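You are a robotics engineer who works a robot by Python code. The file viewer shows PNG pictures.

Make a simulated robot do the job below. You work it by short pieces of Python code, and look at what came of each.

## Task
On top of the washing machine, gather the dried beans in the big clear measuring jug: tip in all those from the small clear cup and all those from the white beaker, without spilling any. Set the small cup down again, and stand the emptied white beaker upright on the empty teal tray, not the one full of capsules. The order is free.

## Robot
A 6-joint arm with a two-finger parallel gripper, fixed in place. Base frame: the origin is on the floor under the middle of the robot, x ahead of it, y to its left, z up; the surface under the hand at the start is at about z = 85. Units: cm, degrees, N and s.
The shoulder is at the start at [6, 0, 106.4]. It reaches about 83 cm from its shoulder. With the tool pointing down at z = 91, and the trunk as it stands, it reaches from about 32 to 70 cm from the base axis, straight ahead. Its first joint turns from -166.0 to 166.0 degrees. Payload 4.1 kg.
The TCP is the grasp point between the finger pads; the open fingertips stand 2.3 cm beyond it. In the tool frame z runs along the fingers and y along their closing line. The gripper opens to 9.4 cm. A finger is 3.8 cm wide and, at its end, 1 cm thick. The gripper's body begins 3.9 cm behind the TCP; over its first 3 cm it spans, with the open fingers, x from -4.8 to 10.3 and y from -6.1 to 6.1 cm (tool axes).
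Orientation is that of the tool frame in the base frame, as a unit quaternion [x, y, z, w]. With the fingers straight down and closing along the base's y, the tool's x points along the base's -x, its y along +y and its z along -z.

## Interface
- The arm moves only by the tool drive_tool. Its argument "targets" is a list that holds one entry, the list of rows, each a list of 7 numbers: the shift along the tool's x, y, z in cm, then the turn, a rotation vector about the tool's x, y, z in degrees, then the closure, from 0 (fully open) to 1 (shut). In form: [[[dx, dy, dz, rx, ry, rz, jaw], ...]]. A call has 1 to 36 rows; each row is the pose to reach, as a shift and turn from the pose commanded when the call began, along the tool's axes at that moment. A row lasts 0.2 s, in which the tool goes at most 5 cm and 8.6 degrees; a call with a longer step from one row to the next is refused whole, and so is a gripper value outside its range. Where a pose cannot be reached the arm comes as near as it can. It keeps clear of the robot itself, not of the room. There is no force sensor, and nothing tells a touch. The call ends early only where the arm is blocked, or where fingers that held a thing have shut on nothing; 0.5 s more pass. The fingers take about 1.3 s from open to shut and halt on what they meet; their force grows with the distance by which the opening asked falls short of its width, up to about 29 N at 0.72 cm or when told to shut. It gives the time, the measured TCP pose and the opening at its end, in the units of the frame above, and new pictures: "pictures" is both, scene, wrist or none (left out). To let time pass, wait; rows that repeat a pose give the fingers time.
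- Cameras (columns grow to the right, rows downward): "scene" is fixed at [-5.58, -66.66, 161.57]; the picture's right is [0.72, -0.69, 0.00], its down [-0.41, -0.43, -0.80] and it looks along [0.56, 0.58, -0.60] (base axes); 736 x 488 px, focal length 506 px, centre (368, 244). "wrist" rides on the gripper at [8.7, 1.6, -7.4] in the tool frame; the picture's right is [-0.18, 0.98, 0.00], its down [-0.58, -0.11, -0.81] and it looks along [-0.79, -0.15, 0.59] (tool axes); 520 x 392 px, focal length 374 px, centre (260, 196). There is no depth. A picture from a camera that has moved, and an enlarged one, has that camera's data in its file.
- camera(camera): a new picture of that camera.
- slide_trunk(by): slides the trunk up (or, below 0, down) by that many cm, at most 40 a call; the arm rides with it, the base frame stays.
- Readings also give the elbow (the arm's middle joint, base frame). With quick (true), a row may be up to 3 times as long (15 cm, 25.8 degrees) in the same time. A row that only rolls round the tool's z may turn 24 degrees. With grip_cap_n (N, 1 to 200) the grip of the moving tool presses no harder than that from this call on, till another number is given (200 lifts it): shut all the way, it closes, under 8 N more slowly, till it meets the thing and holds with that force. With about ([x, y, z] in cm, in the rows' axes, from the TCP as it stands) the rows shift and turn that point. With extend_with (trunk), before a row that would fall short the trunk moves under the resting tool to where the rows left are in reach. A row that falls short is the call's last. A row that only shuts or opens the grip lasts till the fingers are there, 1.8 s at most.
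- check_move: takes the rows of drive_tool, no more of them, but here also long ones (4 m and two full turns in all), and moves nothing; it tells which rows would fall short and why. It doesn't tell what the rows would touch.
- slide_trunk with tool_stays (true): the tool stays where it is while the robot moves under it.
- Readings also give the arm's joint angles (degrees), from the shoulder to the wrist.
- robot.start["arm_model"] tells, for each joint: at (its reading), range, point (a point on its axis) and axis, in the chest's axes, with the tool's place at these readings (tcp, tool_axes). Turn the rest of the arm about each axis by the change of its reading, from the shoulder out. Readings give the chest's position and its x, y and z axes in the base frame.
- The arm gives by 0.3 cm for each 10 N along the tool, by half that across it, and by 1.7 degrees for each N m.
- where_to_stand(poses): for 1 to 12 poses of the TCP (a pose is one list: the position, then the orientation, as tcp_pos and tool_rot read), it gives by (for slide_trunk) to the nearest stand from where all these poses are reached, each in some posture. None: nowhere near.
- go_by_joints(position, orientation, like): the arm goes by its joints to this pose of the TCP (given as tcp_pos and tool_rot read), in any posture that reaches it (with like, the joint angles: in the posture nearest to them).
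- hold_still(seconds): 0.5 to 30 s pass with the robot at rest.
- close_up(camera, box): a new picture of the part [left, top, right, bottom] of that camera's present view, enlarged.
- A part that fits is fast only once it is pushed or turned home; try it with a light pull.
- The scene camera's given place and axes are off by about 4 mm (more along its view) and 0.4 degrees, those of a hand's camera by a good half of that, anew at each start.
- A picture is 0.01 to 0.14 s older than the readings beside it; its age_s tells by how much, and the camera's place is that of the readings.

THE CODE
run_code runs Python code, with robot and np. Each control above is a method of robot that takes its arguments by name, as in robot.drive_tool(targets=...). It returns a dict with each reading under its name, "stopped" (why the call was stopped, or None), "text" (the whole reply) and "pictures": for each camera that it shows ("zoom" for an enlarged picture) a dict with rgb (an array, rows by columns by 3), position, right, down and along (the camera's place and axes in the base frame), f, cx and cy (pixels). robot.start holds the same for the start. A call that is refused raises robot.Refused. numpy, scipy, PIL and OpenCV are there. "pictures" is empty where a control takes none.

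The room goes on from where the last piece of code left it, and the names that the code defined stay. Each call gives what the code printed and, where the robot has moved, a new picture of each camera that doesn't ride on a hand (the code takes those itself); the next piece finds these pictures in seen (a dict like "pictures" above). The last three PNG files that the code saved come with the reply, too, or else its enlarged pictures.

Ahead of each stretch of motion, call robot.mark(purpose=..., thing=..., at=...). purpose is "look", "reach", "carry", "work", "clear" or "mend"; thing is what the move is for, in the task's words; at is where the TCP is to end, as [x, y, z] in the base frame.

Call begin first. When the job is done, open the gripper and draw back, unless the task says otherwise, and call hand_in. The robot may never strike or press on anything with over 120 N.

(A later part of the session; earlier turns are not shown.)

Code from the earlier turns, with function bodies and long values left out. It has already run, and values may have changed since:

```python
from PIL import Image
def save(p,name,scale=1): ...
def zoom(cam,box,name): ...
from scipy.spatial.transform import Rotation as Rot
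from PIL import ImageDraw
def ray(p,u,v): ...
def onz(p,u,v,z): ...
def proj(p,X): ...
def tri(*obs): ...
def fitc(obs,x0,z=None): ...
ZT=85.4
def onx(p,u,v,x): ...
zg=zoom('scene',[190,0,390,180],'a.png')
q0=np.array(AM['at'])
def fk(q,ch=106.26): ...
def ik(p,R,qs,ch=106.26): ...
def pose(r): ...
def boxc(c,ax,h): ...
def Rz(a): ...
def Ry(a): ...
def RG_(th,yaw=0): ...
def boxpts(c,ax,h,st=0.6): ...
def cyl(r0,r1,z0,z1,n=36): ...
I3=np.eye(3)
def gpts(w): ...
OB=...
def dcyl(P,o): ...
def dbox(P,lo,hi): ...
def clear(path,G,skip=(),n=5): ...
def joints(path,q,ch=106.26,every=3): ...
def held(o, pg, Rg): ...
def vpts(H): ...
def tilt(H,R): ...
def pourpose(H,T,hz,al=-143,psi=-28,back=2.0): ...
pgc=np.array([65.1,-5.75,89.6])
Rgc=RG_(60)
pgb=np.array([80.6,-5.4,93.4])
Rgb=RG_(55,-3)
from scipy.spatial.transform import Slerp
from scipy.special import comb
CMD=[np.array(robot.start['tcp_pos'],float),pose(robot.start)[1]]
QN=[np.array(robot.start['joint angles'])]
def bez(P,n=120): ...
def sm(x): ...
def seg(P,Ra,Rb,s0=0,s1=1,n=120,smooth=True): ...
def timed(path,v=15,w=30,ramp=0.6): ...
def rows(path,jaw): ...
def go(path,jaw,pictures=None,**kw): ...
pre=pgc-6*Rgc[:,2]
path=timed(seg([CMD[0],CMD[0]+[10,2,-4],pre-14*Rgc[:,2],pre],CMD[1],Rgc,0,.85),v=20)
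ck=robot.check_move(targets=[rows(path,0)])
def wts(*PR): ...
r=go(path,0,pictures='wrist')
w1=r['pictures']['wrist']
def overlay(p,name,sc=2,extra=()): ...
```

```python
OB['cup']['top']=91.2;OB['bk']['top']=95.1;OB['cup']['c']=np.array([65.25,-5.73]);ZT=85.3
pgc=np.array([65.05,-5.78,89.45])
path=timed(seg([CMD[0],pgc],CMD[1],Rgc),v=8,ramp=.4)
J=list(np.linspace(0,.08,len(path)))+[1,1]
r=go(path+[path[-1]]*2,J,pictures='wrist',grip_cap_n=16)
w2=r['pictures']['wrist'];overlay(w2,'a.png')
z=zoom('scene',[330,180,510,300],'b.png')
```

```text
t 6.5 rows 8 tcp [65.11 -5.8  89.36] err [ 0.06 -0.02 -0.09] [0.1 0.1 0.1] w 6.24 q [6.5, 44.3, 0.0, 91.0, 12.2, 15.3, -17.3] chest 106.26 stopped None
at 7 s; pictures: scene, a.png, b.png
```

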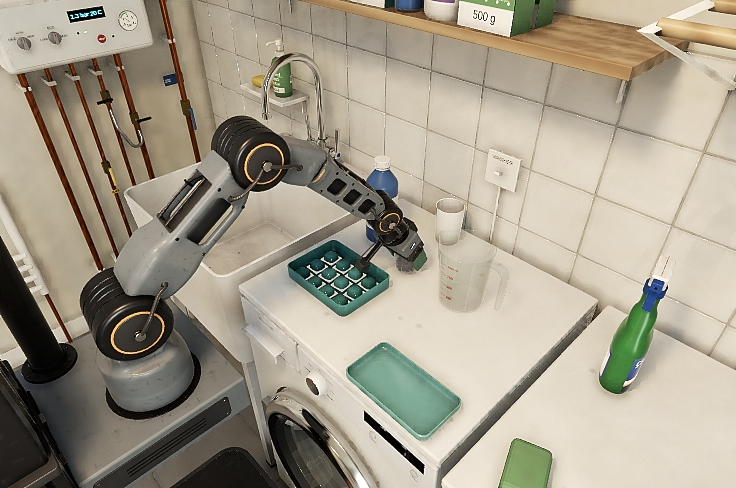

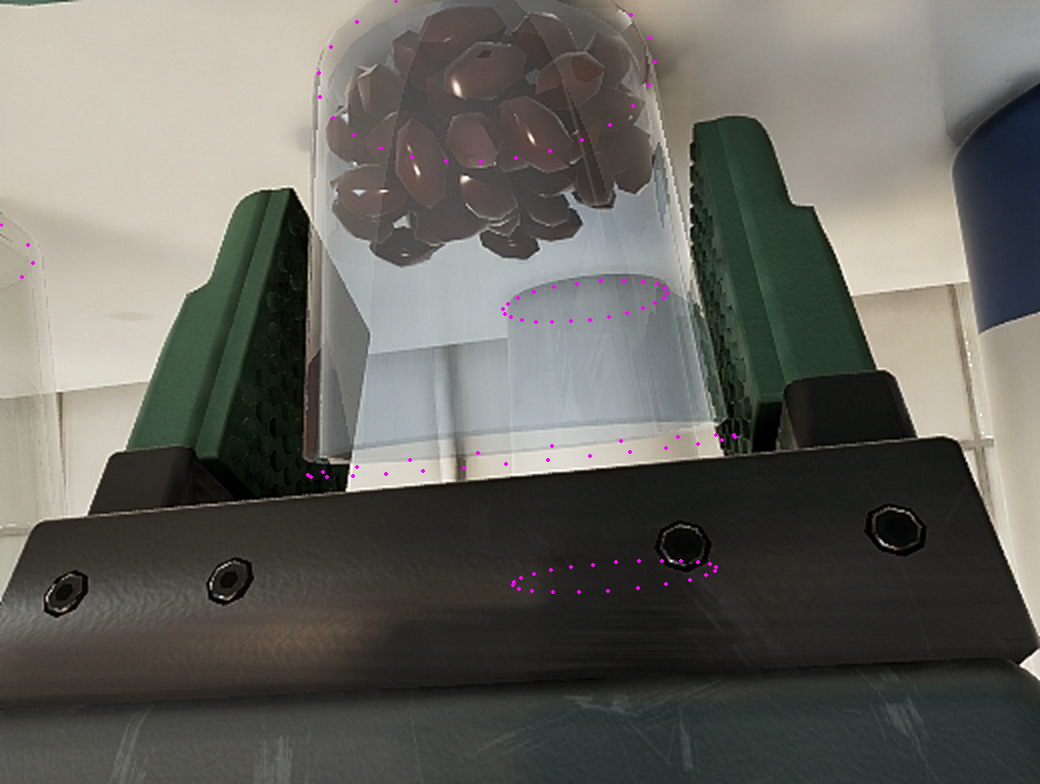

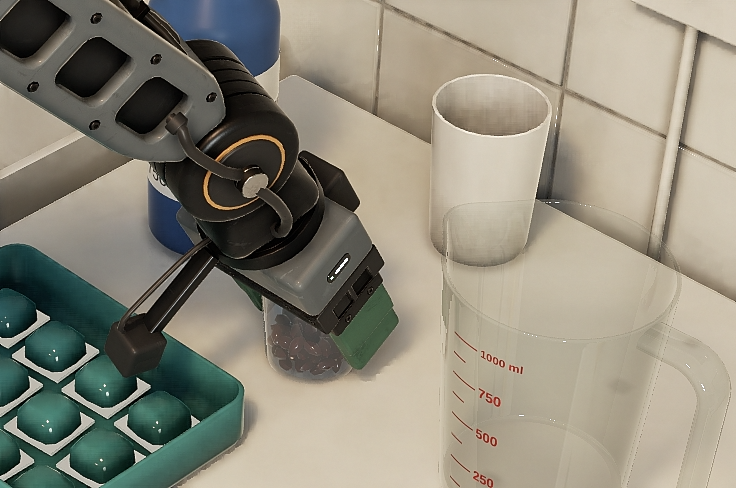

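```python
OB['cup']['top']=91.05;OB['cup']['c']=np.array([65.25,-5.8])
Hc=held(OB['cup'],*pose(r));Gc=gpts(6.24);Gc['v']=vpts(Hc)
HZc=lambda T:np.interp(T,[40,45,55,65,75,90,105,120,130,140],[5.2,4.7,4.1,3.8,3.4,3.0,3.0,3.6,4.4,5.2])
pa,Ra=pourpose(Hc,42,HZc(42))
p0=CMD[0]
carry=timed(seg([p0,p0+[0,0,12],p0+[0,0,21],pa+[-1,6,4],pa],CMD[1],Ra,.2,1),v=14,w=36)
joints(carry,QN[0]);print([round(tilt(Hc,R)) for p,R in carry]);print(clear(carry[3:],Gc,skip=('cup',),n=7))
print(len(carry),robot.check_move(targets=[rows(carry[:36],1)])['text'])
```

```text
0 [65.1 -5.8 89.7] [  7.  44.  91.  12.  15. -18.] 0.0
3 [65.1 -5.9 96.3] [  7.  37.  90.   8.  23. -14.] 0.0
6 [ 65.6  -6.7 103.4] [ 7. 32. 85.  4. 34.  3.] 0.0
9 [ 66.3  -7.9 106.1] [ 8. 32. 79.  1. 40. 26.] 0.0
12 [ 67.   -9.2 107.5] [ 9. 34. 73.  0. 46. 47.] 0.0
15 [ 67.8 -10.8 108.1] [10. 37. 66.  0. 52. 67.] 0.0
18 [ 68.7 -12.9 108.1] [12. 42. 59.  1. 57. 86.] 0.0
21 [ 70.  -16.6 106.6] [ 15.  50.  48.   4.  63. 102.] 0.0
23 [ 70.2 -18.  105.7] [ 17.  52.  45.   4.  63. 102.] 0.0
[0, 0, 0, 0, 0, 2, 5, 8, 11, 14, 17, 19, 22, 25, 27, 30, 32, 34, 36, 38, 40, 42, 42, 42]
[(('v', 'jug'), (1.09, 20)), (('fing', 'jug'), (2.07, 20)), (('fing', 'spout'), (2.09, 20)), (('body', 'spout'), (2.63, 0)), (('v', 'spout'), (3.07, 20)), (('body', 'jug'), (3.65, 0)), (('wrist', 'shelf'), (4.09, 16))]
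24 every row is in reach
at 7 s; pictures: scene
```

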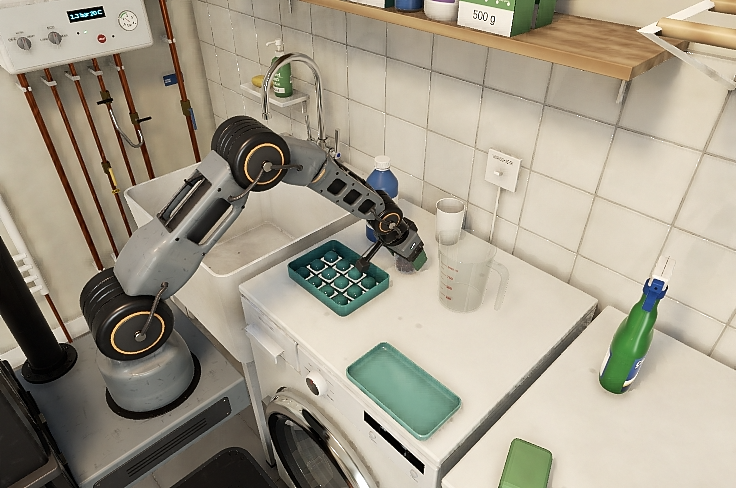

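```python
HZc=lambda T:np.interp(T,[35,45,55,65,75,90,105,120,130,140],[5.9,5.0,4.2,3.8,3.4,3.0,3.0,3.6,4.4,5.2])
pa,Ra=pourpose(Hc,35,HZc(35))
carry=timed(seg([p0,p0+[0,0,12],p0+[0,0,21],pa+[-1.5,6,3.5],pa],CMD[1],Ra,.2,1),v=14,w=36)
print(clear(carry[3:],Gc,skip=('cup',),n=4));ck=robot.check_move(targets=[rows(carry,1)]);print(ck['text'])
assert 'every row' in ck['text']
robot.mark(purpose='carry',thing='small clear cup',at=[float(x) for x in pa])
r=go(carry,1,pictures='wrist')
def rimpts(H,r):
    p,R=pose(r);a=np.linspace(0,2*np.pi,24,endpoint=False)
    return [(np.c_[rr*np.cos(a),rr*np.sin(a),0*a+z]@H['R'].T+H['t'])@R.T+p for rr,z in ((H['r'],0),(H['r0'],-H['h']))]
overlay(r['pictures']['wrist'],'a.png',extra=rimpts(Hc,r))
z=zoom('scene',[370,150,590,320],'b.png');overlay(z,'b.png',extra=rimpts(Hc,r))
```

```text
[(('v', 'jug'), (1.47, 20)), (('body', 'spout'), (2.62, 0)), (('fing', 'jug'), (2.89, 20)), (('fing', 'spout'), (2.91, 20))]
every row is in reach
t 11.8 rows 24 tcp [ 70.22 -17.8  106.29] err [-0.1   0.15  0.1 ] [-0.2  0.2  0.4] w 6.27 q [14.9, 57.4, 0.0, 33.3, -2.3, 73.7, 104.3] chest 106.26 stopped None
at 12 s; pictures: scene, a.png, b.png
```

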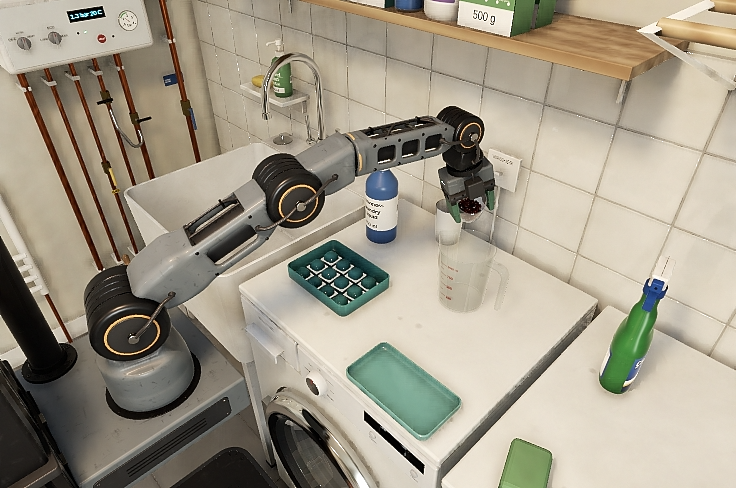

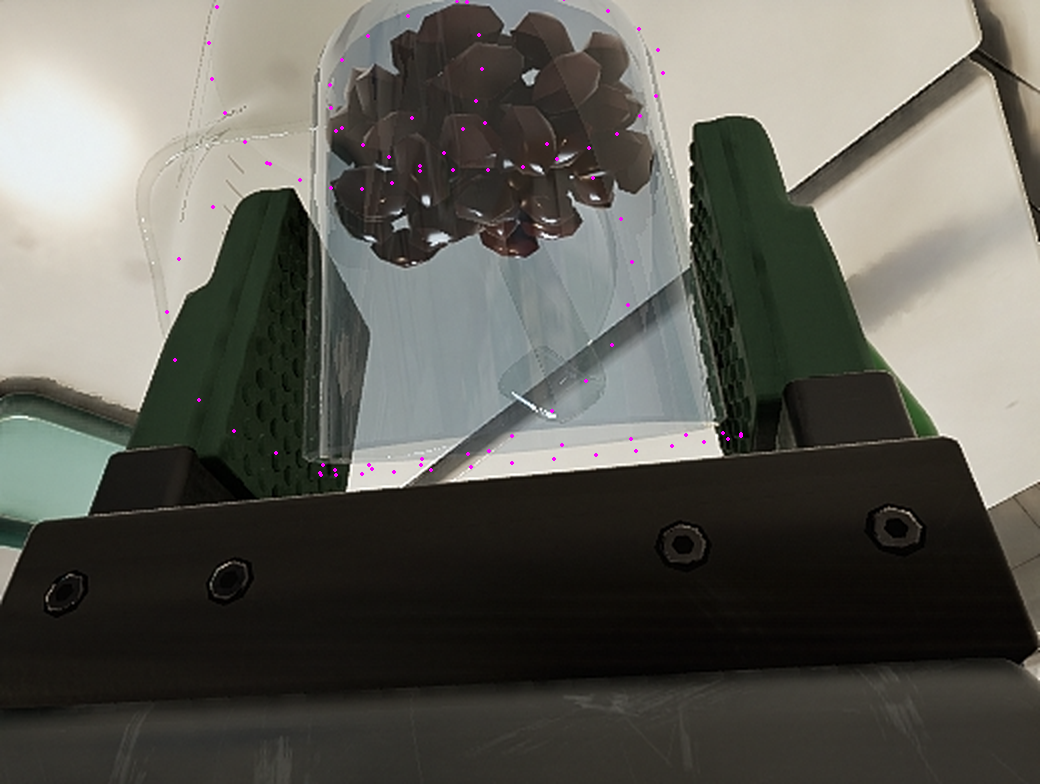

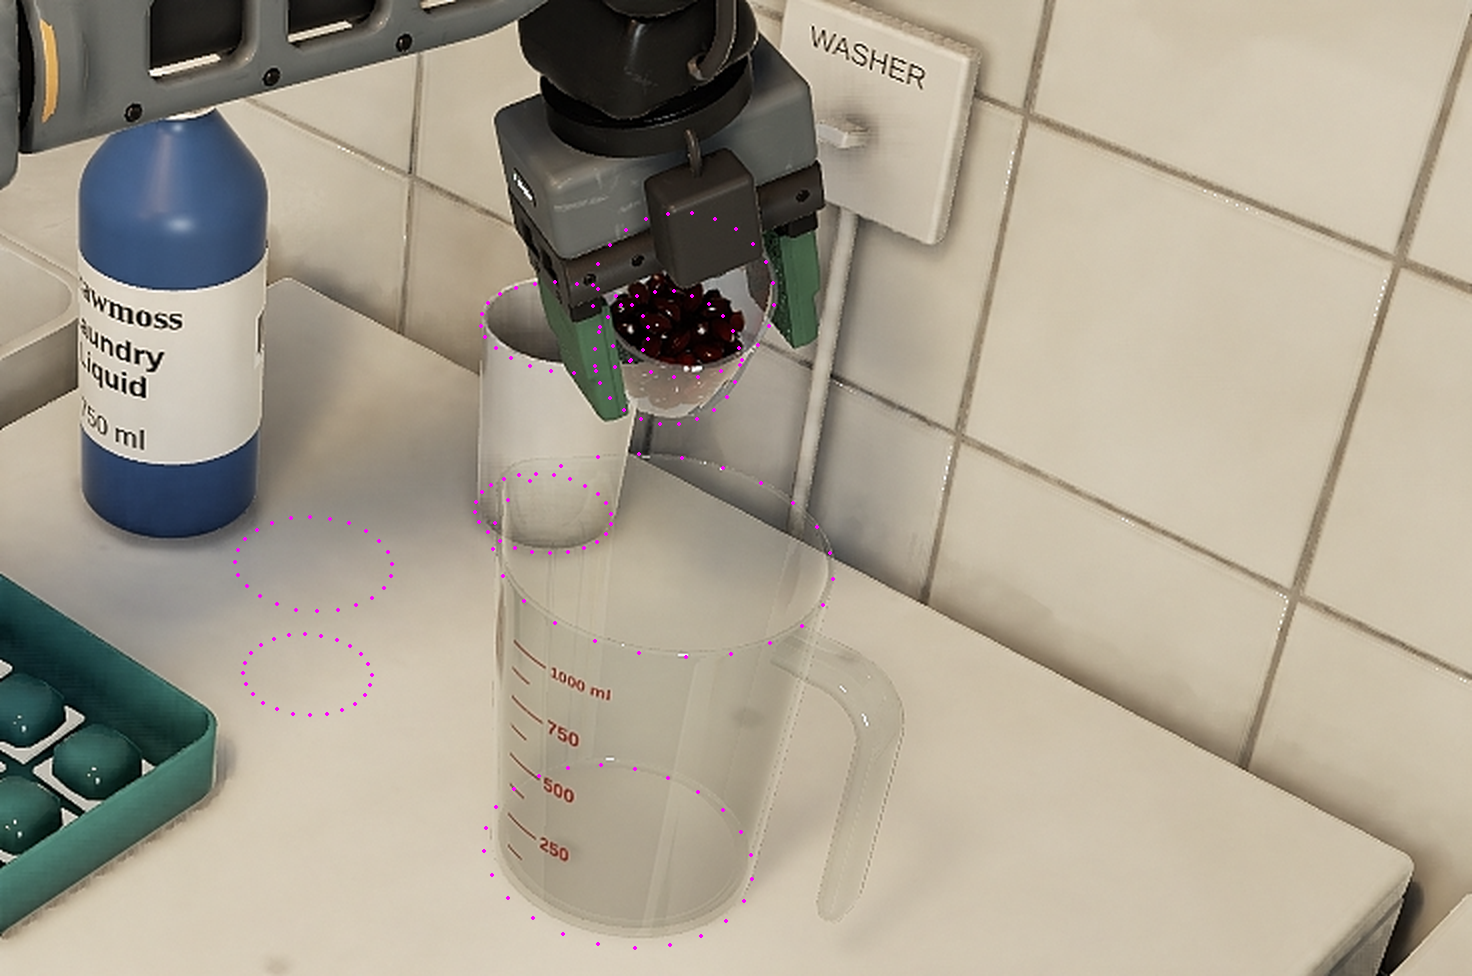

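```python
rA=r
zgr=robot.close_up(camera='scene',box=[330,180,510,300])['pictures']['zoom']
zb=zoom('scene',[410,150,530,230],'a.png');save(zb,'a.png',2)
def intool(pic,p,R):
    d=dict(pic);d['position']=R.T@(pic['position']-p)
    for k in ('right','down','along'): d[k]=R.T@pic[k]
    return d
c1=intool(zgr,np.array([65.11,-5.8,89.36]),Rgc);c2=intool(z,*pose(r));c0=intool(zg,*pose(robot.start))
print(c1['position'],c2['position'],c0['position'])
print(tri((c1,328,185),(c2,702/2,217/2)))
```

```text
[ 25.11433579 -60.86       -97.88069441] [-77.63499101 -26.16527418 -66.91042219] [ 40.52549883 -57.2911655  -30.54      ]
(array([-4.38438119, -0.30558018, -6.98697431]), [0.24, 0.24])
at 12 s; pictures: a.png
```

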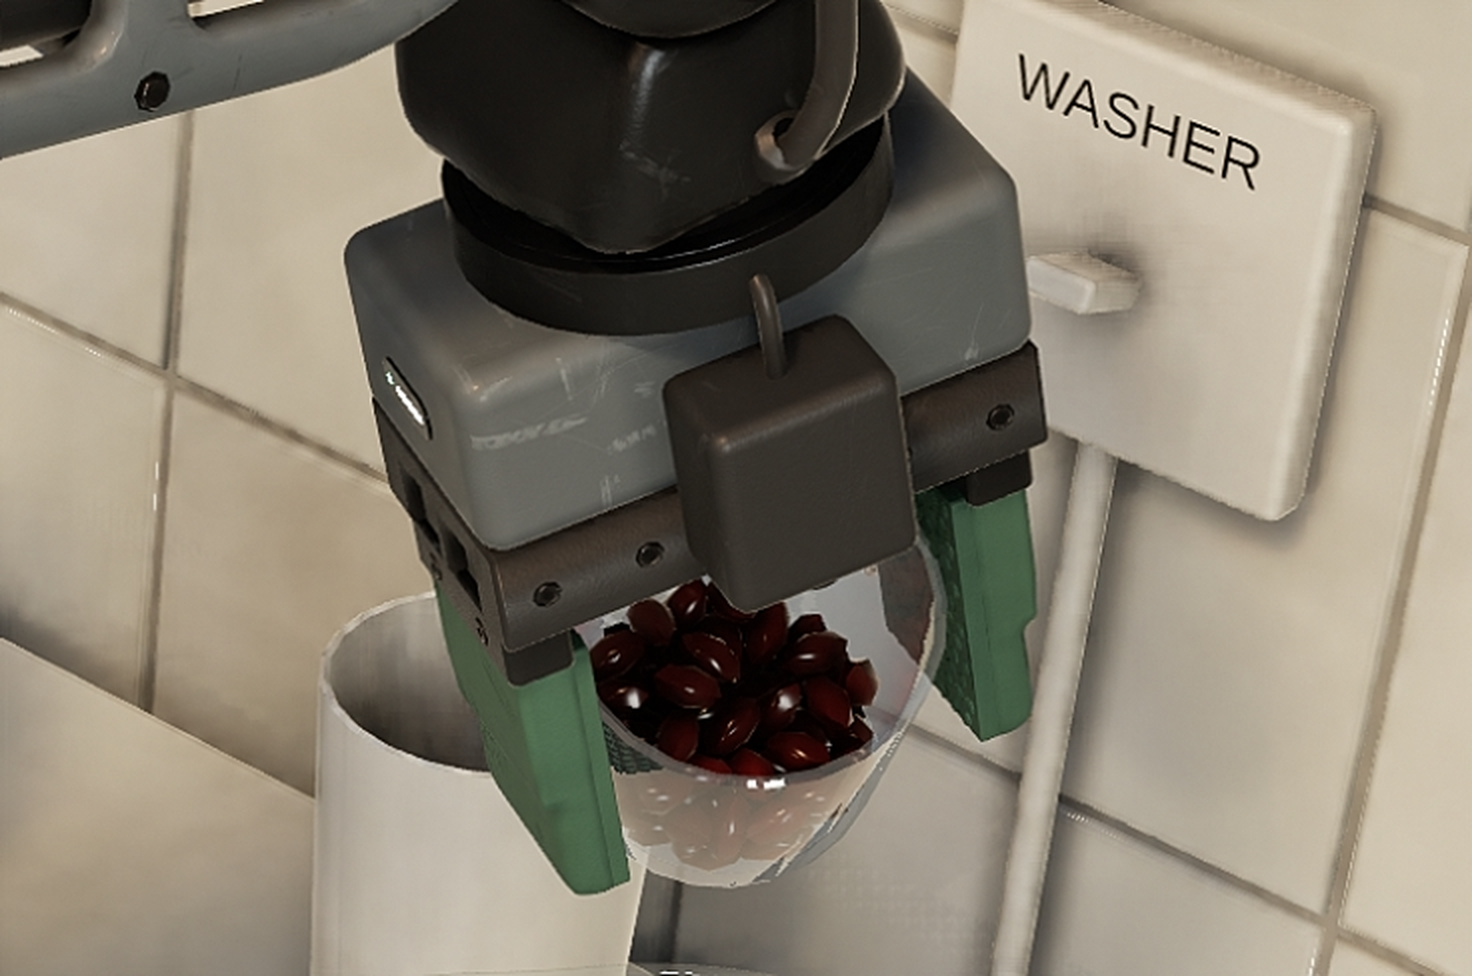

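```python
cb_=intool(zb,*pose(r))
for uv in [(712,442),(892,375),(915,548),(745,610)]: print(onx(cb_,uv[0]/2,uv[1]/2,-4.8).round(1))
for uv in [(497,552),(1040,343),(1047,438),(508,648)]: print('rail',onx(cb_,uv[0]/2,uv[1]/2,-2.2).round(1))
print(tri((c1,353,207),(cb_,745/2,610/2)),tri((c1,322,153),(cb_,892/2,375/2)))
Gc['spec']=boxpts([-3.7,0,-7.1],I3,[1.4,1.7,1.9])
for T in (45,55,65,75,90,105,115,120,125,130,140):
    print(T,HZc(T),clear([pourpose(Hc,T,HZc(T))],Gc,skip=('cup',),n=3))
```

```text
[-4.8 -1.4 -8.4]
[-4.8  1.6 -8.3]
[-4.8  1.6 -4.9]
[-4.8 -1.3 -5. ]
rail [-2.2 -4.2 -5.8]
rail [-2.2  5.1 -5.7]
rail [-2.2  5.  -3.8]
rail [-2.2 -4.4 -3.9]
(array([-4.66198631, -1.27952062, -4.82391184]), [0.07, 0.07]) (array([-5.39966777,  0.8691266 , -8.37916989]), [0.63, 0.63])
45 5.0 [(('v', 'jug'), (1.36, 0)), (('fing', 'jug'), (2.12, 0)), (('fing', 'spout'), (2.14, 0))]
55 4.2 [(('fing', 'jug'), (1.54, 0)), (('fing', 'spout'), (1.55, 0)), (('v', 'jug'), (1.67, 0))]
65 3.8 [(('fing', 'jug'), (1.43, 0)), (('fing', 'spout'), (1.46, 0)), (('v', 'jug'), (2.22, 0))]
75 3.4 [(('fing', 'jug'), (1.4, 0)), (('fing', 'spout'), (1.47, 0)), (('v', 'jug'), (2.66, 0))]
90 3.0 [(('fing', 'jug'), (1.67, 0)), (('fing', 'spout'), (1.8, 0)), (('v', 'jug'), (3.0, 0))]
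105 3.0 [(('body', 'jug'), (2.42, 0)), (('fing', 'jug'), (2.42, 0)), (('spec', 'jug'), (2.43, 0))]
115 3.4 [(('spec', 'jug'), (1.9, 0)), (('body', 'jug'), (2.33, 0)), (('fing', 'jug'), (3.35, 0))]
120 3.6 [(('spec', 'jug'), (1.52, 0)), (('body', 'jug'), (2.22, 0)), (('wrist', 'jug'), (3.29, 0))]
125 4.0 [(('spec', 'jug'), (1.19, 0)), (('body', 'jug'), (2.23, 0)), (('wrist', 'jug'), (2.91, 0))]
130 4.4 [(('spec', 'jug'), (0.9, 0)), (('body', 'jug'), (2.19, 0)), (('wrist', 'jug'), (2.5, 0))]
140 5.2 [(('spec', 'jug'), (0.19, 0)), (('wrist', 'jug'), (1.66, 0)), (('body', 'jug'), (1.99, 0))]
at 12 s; pictures: none, as the robot has not moved
```

```python
def Tprof(Ta,Tb,n,spd):
    # eased tilt profile; spd(T) is the relative speed
    Ts=np.linspace(Ta,Tb,400);c=np.r_[0,np.cumsum(1/spd(Ts[1:]))];t=np.linspace(0,n*.2,n*20+1)
    vel=np.minimum(sm(t/.4),sm((t[-1]-t)/.4));s=np.r_[0,np.cumsum((vel[1:]+vel[:-1])/2)]
    return np.interp((s/s[-1]*c[-1])[20::20],c,Ts)
Ts=Tprof(35,120,36,lambda T:np.interp(T,[35,55,70,108,120],[26,24,10,10,14]))
print(Ts.round(0))
pour=[pourpose(Hc,T,HZc(T)) for T in Ts]
ck=robot.check_move(targets=[rows(pour,1)]);print(ck['text']);assert 'every row' in ck['text']
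robot.mark(purpose='work',thing='pour the beans from the small clear cup into the measuring jug',at=[float(x) for x in pour[-1][0]])
r=go(pour,1,pictures='wrist')
save(r['pictures']['wrist'],'a.png',2)
z=zoom('scene',[370,170,590,330],'b.png');save(z,'b.png',2)
```

```text
[ 36.  40.  45.  50.  54.  59.  62.  65.  68.  70.  72.  74.  76.  78.
  80.  81.  83.  85.  87.  89.  91.  93.  95.  97.  99. 101. 103. 105.
 107. 108. 110. 113. 115. 117. 119. 120.]
every row is in reach
t 19.3 rows 36 tcp [ 67.35 -20.27 107.03] err [ 0.08 -0.02 -0.04] [ 0.2  0.2 -0.1] w 6.24 q [31.1, 45.8, 0.0, 85.2, 117.4, 66.0, 18.2] chest 106.26 stopped None
at 19 s; pictures: scene, a.png, b.png
```

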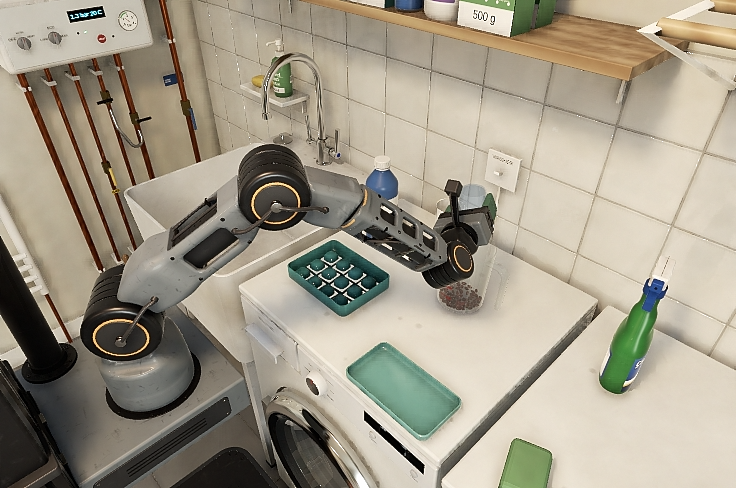

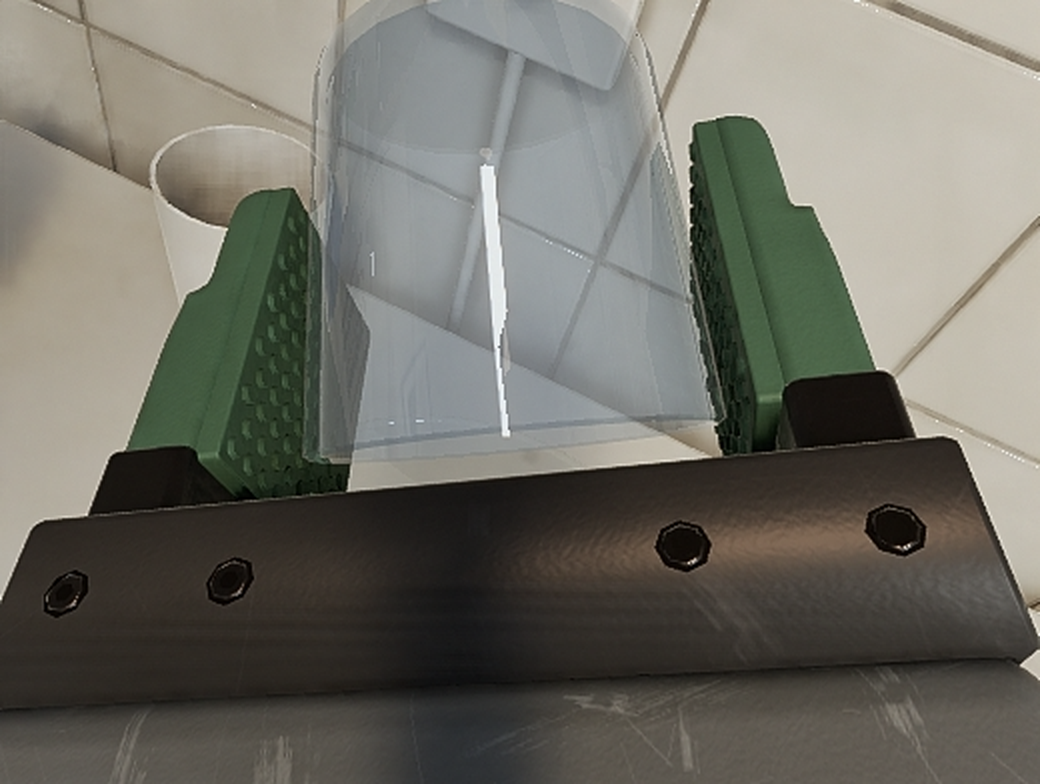

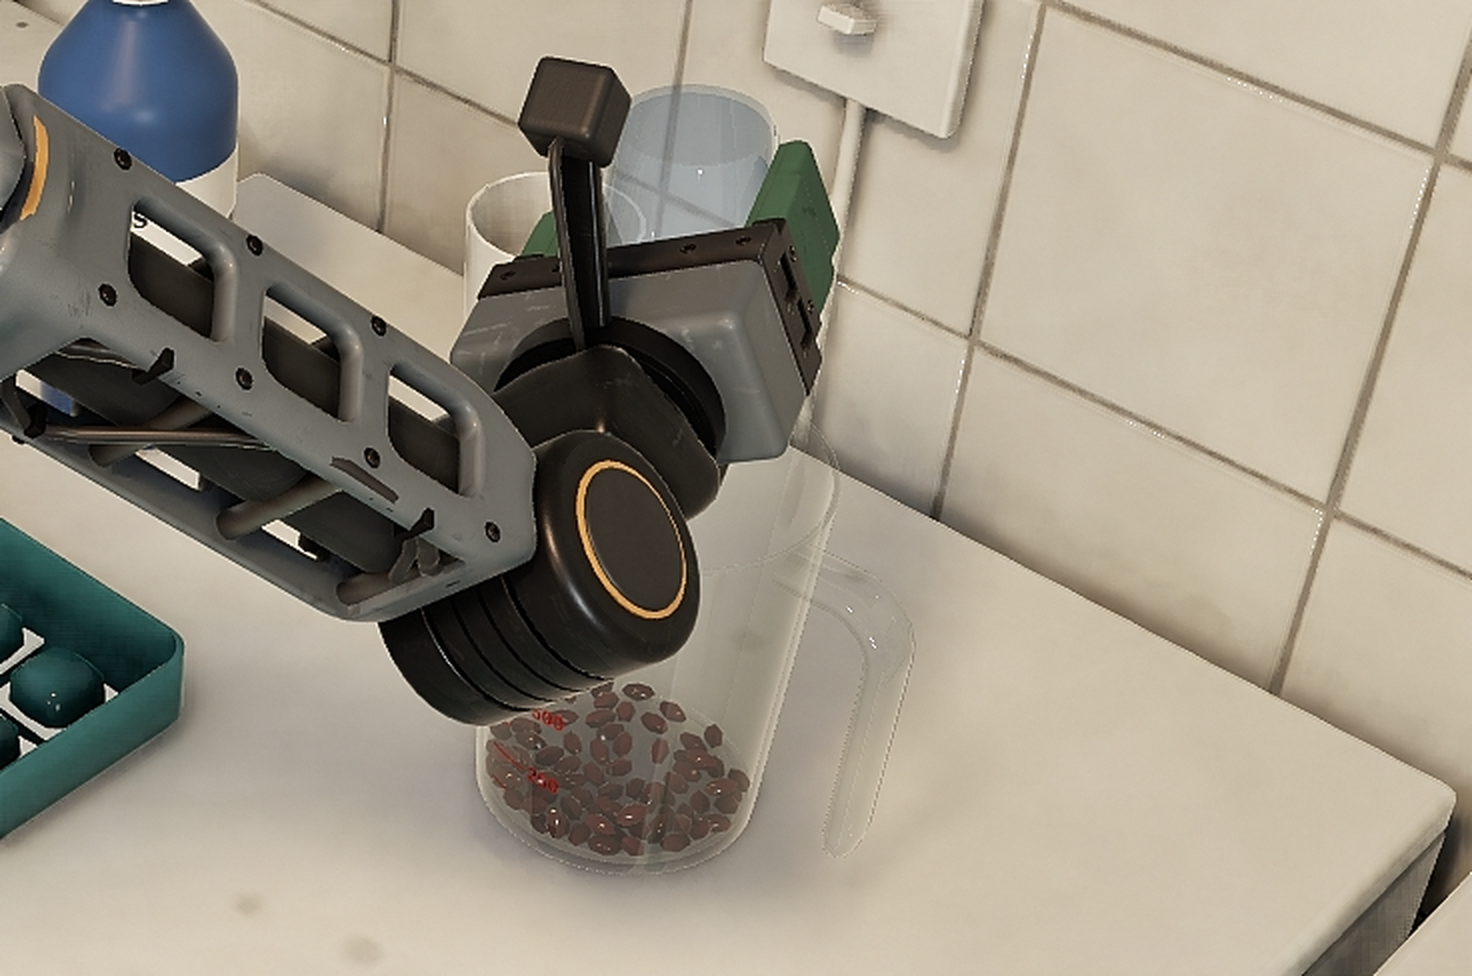

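```python
p0=CMD[0];pd=pgc+[0,0,0.03]
back=timed(seg([p0,p0+[0,1,5],pd+[0,-1,22],pd+[0,0,12],pd],CMD[1],Rgc,0,.72,smooth=False)[:-1],v=14,w=39)
back=timed(seg([p0,p0+[0,1,5],pd+[0,-1,22],pd+[0,0,12],pd],CMD[1],Rgc,-.0,.8),v=14,w=39,ramp=.8)
joints(back,QN[0],every=2);print([round(tilt(Hc,R)) for p,R in back]);print(clear(back[:-4],Gc,skip=('cup',),n=7))
print(len(back),robot.check_move(targets=[rows(back[:36],1)])['text'])
```

```text
0 [ 67.3 -20.2 107.2] [ 31.  45.  85. 117.  66.  18.] 0.0
2 [ 67.1 -19.2 108.8] [ 31.  43.  85. 112.  66.  17.] 0.0
4 [ 66.9 -17.5 109.6] [ 30.  42.  82. 101.  65.  12.] 0.0
6 [ 66.6 -15.9 109.8] [29. 41. 80. 91. 64.  7.] 0.0
8 [ 66.4 -14.5 109.6] [28. 40. 78. 80. 63.  2.] 0.0
10 [ 66.2 -13.1 109.2] [26. 38. 76. 69. 61. -2.] 0.0
12 [ 66.  -11.8 108.5] [23. 37. 76. 59. 58. -7.] 0.0
14 [ 65.8 -10.5 107.6] [ 20.  35.  77.  48.  53. -11.] 0.0
16 [ 65.6  -9.3 106.3] [ 16.  34.  79.  37.  47. -15.] 0.0
18 [ 65.4  -8.1 104.3] [ 12.  33.  83.  25.  40. -16.] 0.0
20 [ 65.2  -6.7 100.6] [  8.  33.  88.  11.  30. -14.] 0.0
22 [65.1 -5.9 95.1] [  7.  38.  91.   9.  22. -14.] 0.0
24 [65.1 -5.8 90.5] [  7.  43.  91.  12.  16. -17.] 0.0
26 [65.  -5.8 89.5] [  7.  44.  91.  13.  15. -18.] 0.0
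[120, 119, 116, 112, 107, 101, 96, 90, 83, 77, 70, 64, 57, 50, 43, 36, 30, 23, 16, 9, 2, 0, 0, 0, 0, 0, 0]
[(('spec', 'jug'), (1.67, 0)), (('body', 'spout'), (2.32, 22)), (('body', 'jug'), (2.37, 0)), (('fing', 'spout'), (2.63, 19)), (('wrist', 'jug'), (3.43, 0)), (('fing', 'jug'), (3.64, 0)), (('v', 'jug'), (3.75, 0))]
27 every row is in reach
at 19 s; pictures: scene
```

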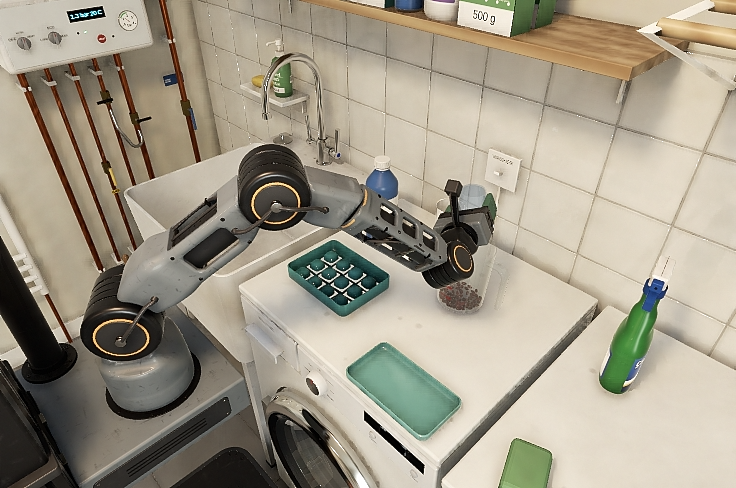

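```python
robot.mark(purpose='carry',thing='small clear cup',at=[float(x) for x in pd])
r=go(back,1,pictures='wrist')
overlay(r['pictures']['wrist'],'a.png')
z=zoom('scene',[280,170,610,390],'b.png');save(z,'b.png',2)
```

```text
t 24.8 rows 27 tcp [65.12 -5.93 89.51] err [ 0.07 -0.15  0.03] [ 0.1 -0.   0.4] w 6.24 q [6.7, 44.1, 0.0, 91.2, 13.7, 15.4, -19.1] chest 106.26 stopped None
at 25 s; pictures: scene, a.png, b.png
```

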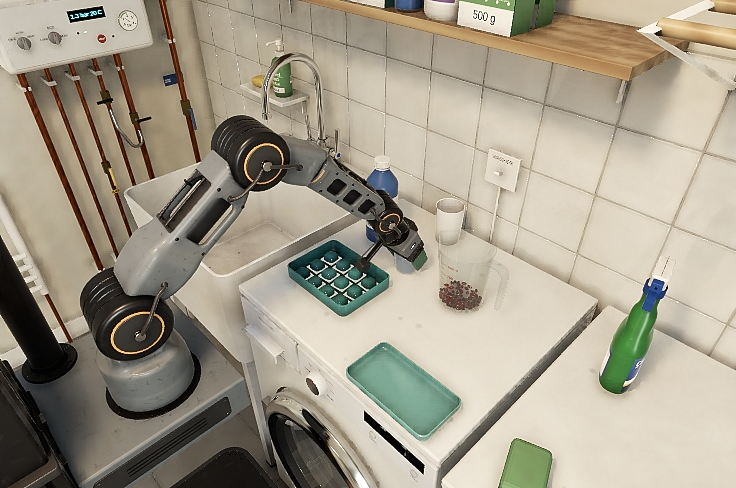

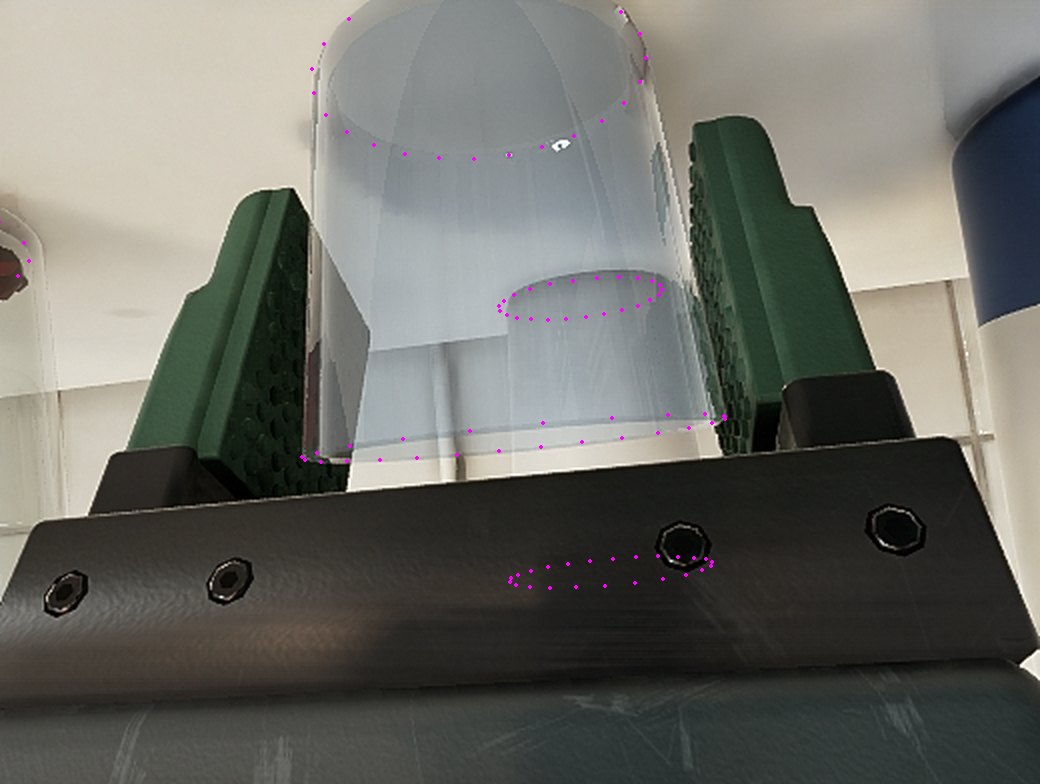

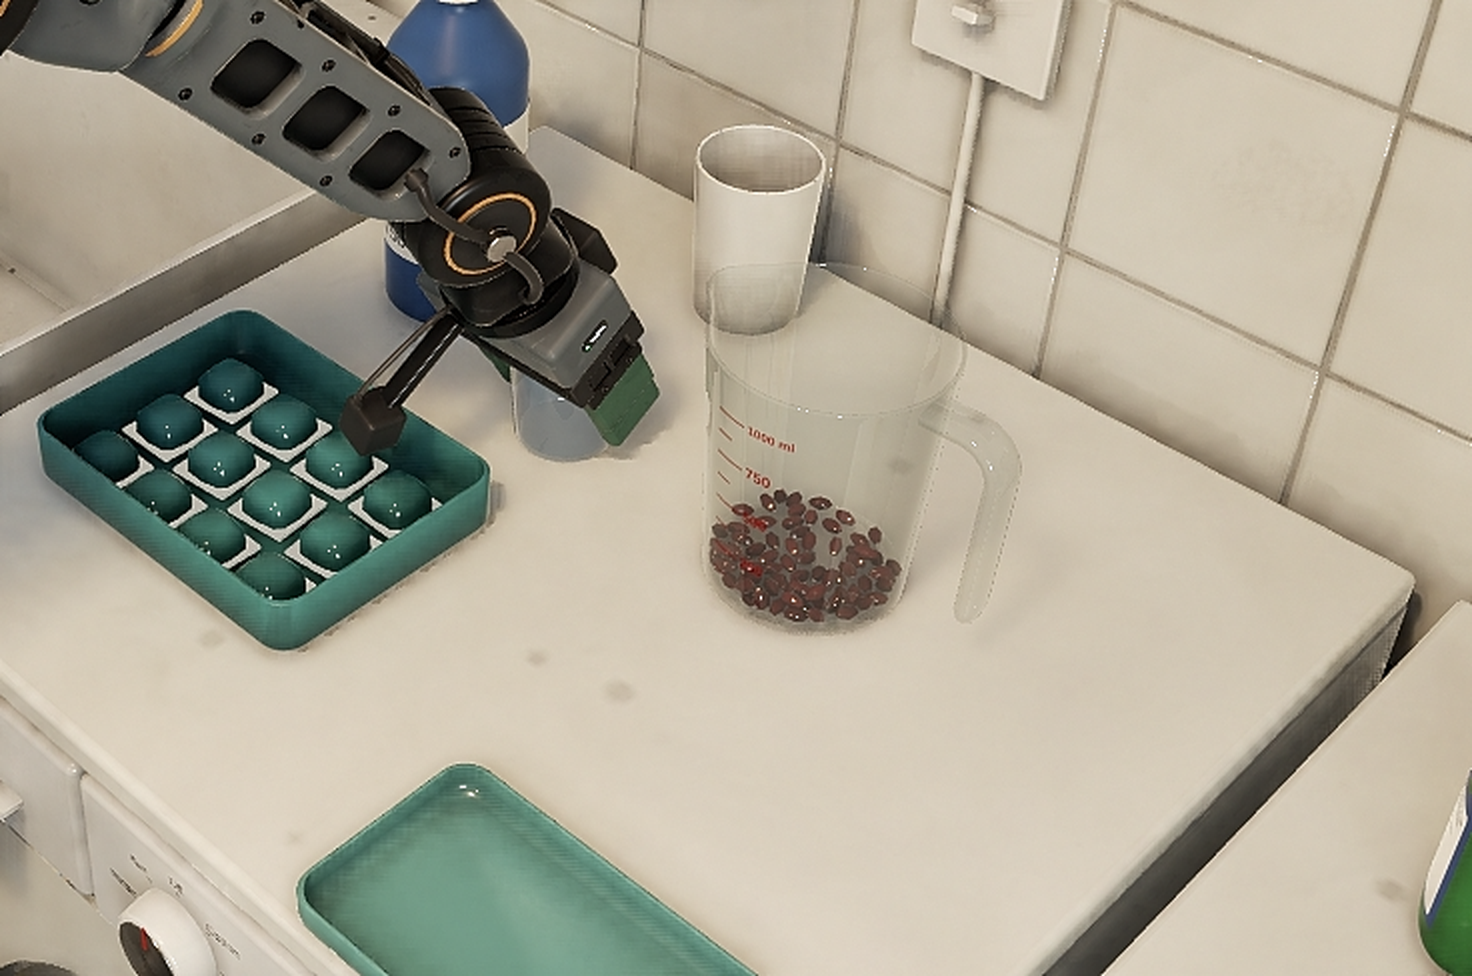

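```python
OB['bk']['c']=np.array([81.1,-5.33]);OB['bk']['top']=95.05
pgb=np.array([80.6,-5.3,93.1]);Rgb=RG_(55,-2)
preb=pgb-4.5*Rgb[:,2]
p1=CMD[0]+[0,0,-.12]
path=timed(seg([p1,p1+[0,0,8],preb-5*Rgb[:,2]+[-2,0,-1],preb],Rgc,Rgb,.2,.9),v=14)
G0=gpts(9.4);G0['spec']=Gc['spec']
print(clear(path,G0,n=7));ck=robot.check_move(targets=[rows(path,0)]);print(ck['text']);assert 'every row' in ck['text']
robot.mark(purpose='clear',thing='small clear cup',at=[float(x) for x in p1])
r=go([(p1,Rgc),(p1,Rgc)],[1,0])
assert r['gripper_width']>9
robot.mark(purpose='reach',thing='white beaker',at=[float(x) for x in pgb])
r=go(path,0,pictures='wrist')
w3=r['pictures']['wrist'];overlay(w3,'a.png')
z=zoom('scene',[350,150,530,290],'b.png');overlay(z,'b.png')
```

```text
[(('body', 'cup'), (1.18, 0)), (('cam', 'caps'), (1.23, 0)), (('fing', 'table'), (1.26, 0)), (('fing', 'bk'), (1.32, 9)), (('fing', 'cup'), (1.49, 2)), (('body', 'bottle'), (2.45, 8)), (('body', 'spout'), (2.59, 3))]
every row is in reach
t 25.9 rows 2 tcp [65.07 -5.81 89.44] err [ 0.02 -0.03  0.08] [ 0.1 -0.   0.4] w 9.32 q [6.7, 44.2, 0.0, 91.2, 13.8, 15.3, -19.3] chest 106.26 stopped None
t 28.1 rows 10 tcp [78.19 -5.07 96.74] err [ 0.17  0.14 -0.05] [0.  0.3 0.1] w 9.32 q [4.3, 60.7, 0.0, 47.5, 2.3, 37.1, -3.9] chest 106.26 stopped None
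at 28 s; pictures: scene, a.png, b.png
```

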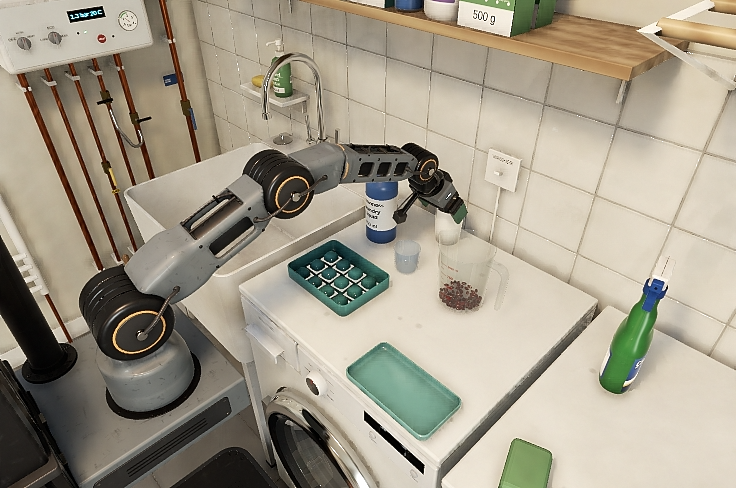

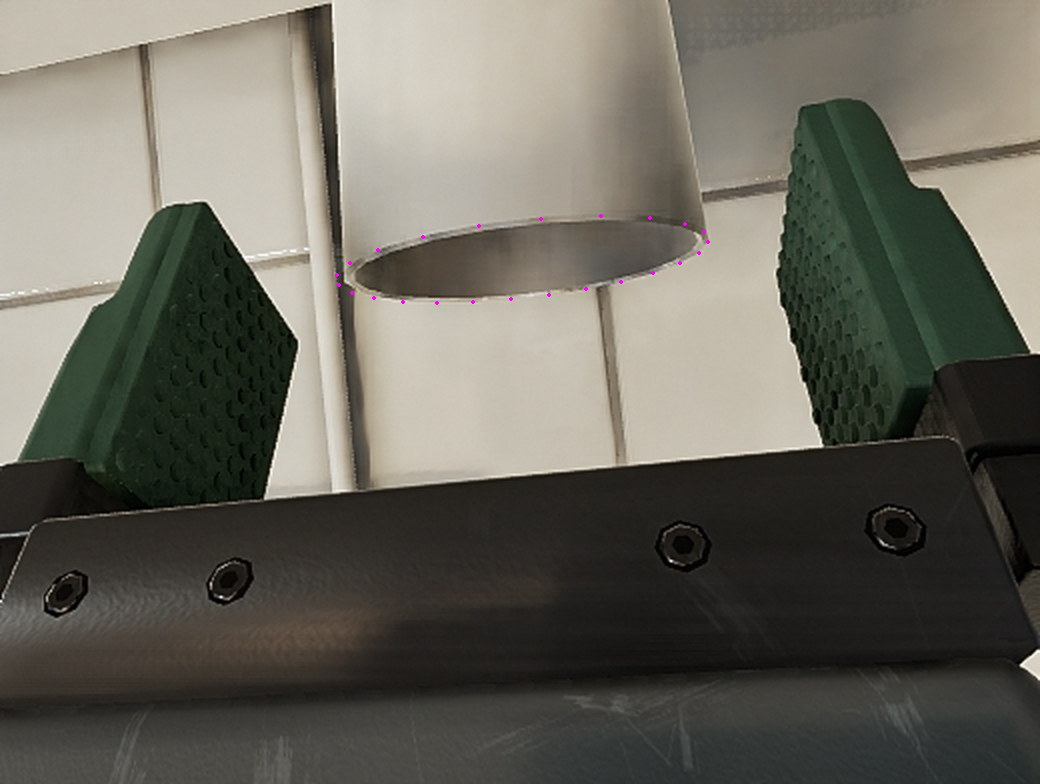

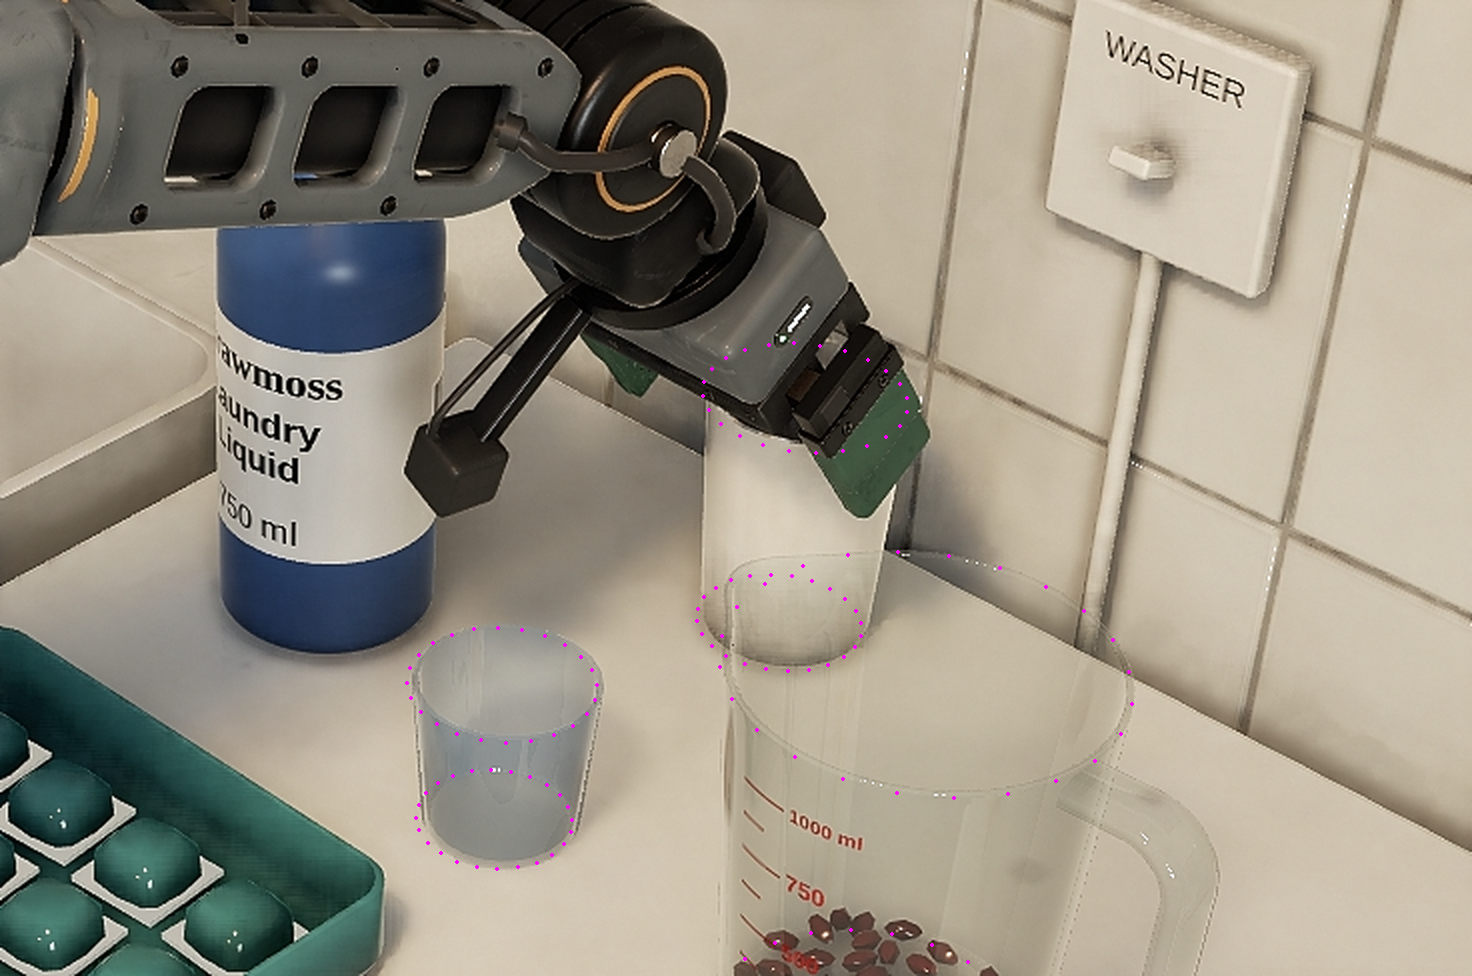

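```python
OB['bk']['c']=np.array([81.2,-5.3]);OB['bk']['top']=95.0
pgb=np.array([80.85,-5.33,93.2])
path=timed(seg([CMD[0],pgb],CMD[1],Rgb),v=7,ramp=.4)
print(clear(path,G0,n=5));ck=robot.check_move(targets=[rows(path,0)]);print(ck['text']);assert 'every row' in ck['text']
r=go(path+[path[-1]]*2,[0]*len(path)+[1,1],pictures='wrist',grip_cap_n=26)
w4=r['pictures']['wrist'];overlay(w4,'a.png');rGB=r
z=zoom('scene',[350,150,530,290],'b.png');overlay(z,'b.png')
```

```text
[(('body', 'bk'), (0.65, 5)), (('fing', 'bk'), (1.11, 5)), (('cam', 'cup'), (1.6, 5)), (('body', 'bottle'), (2.48, 0)), (('wrist', 'bottle'), (3.57, 0))]
every row is in reach
t 31.2 rows 8 tcp [80.88 -5.27 93.19] err [ 0.03  0.06 -0.01] [-0.   0.1  0.2] w 6.91 q [4.3, 76.2, 0.0, 24.2, 2.0, 44.8, -3.4] chest 106.26 stopped None
at 31 s; pictures: scene, a.png, b.png
```

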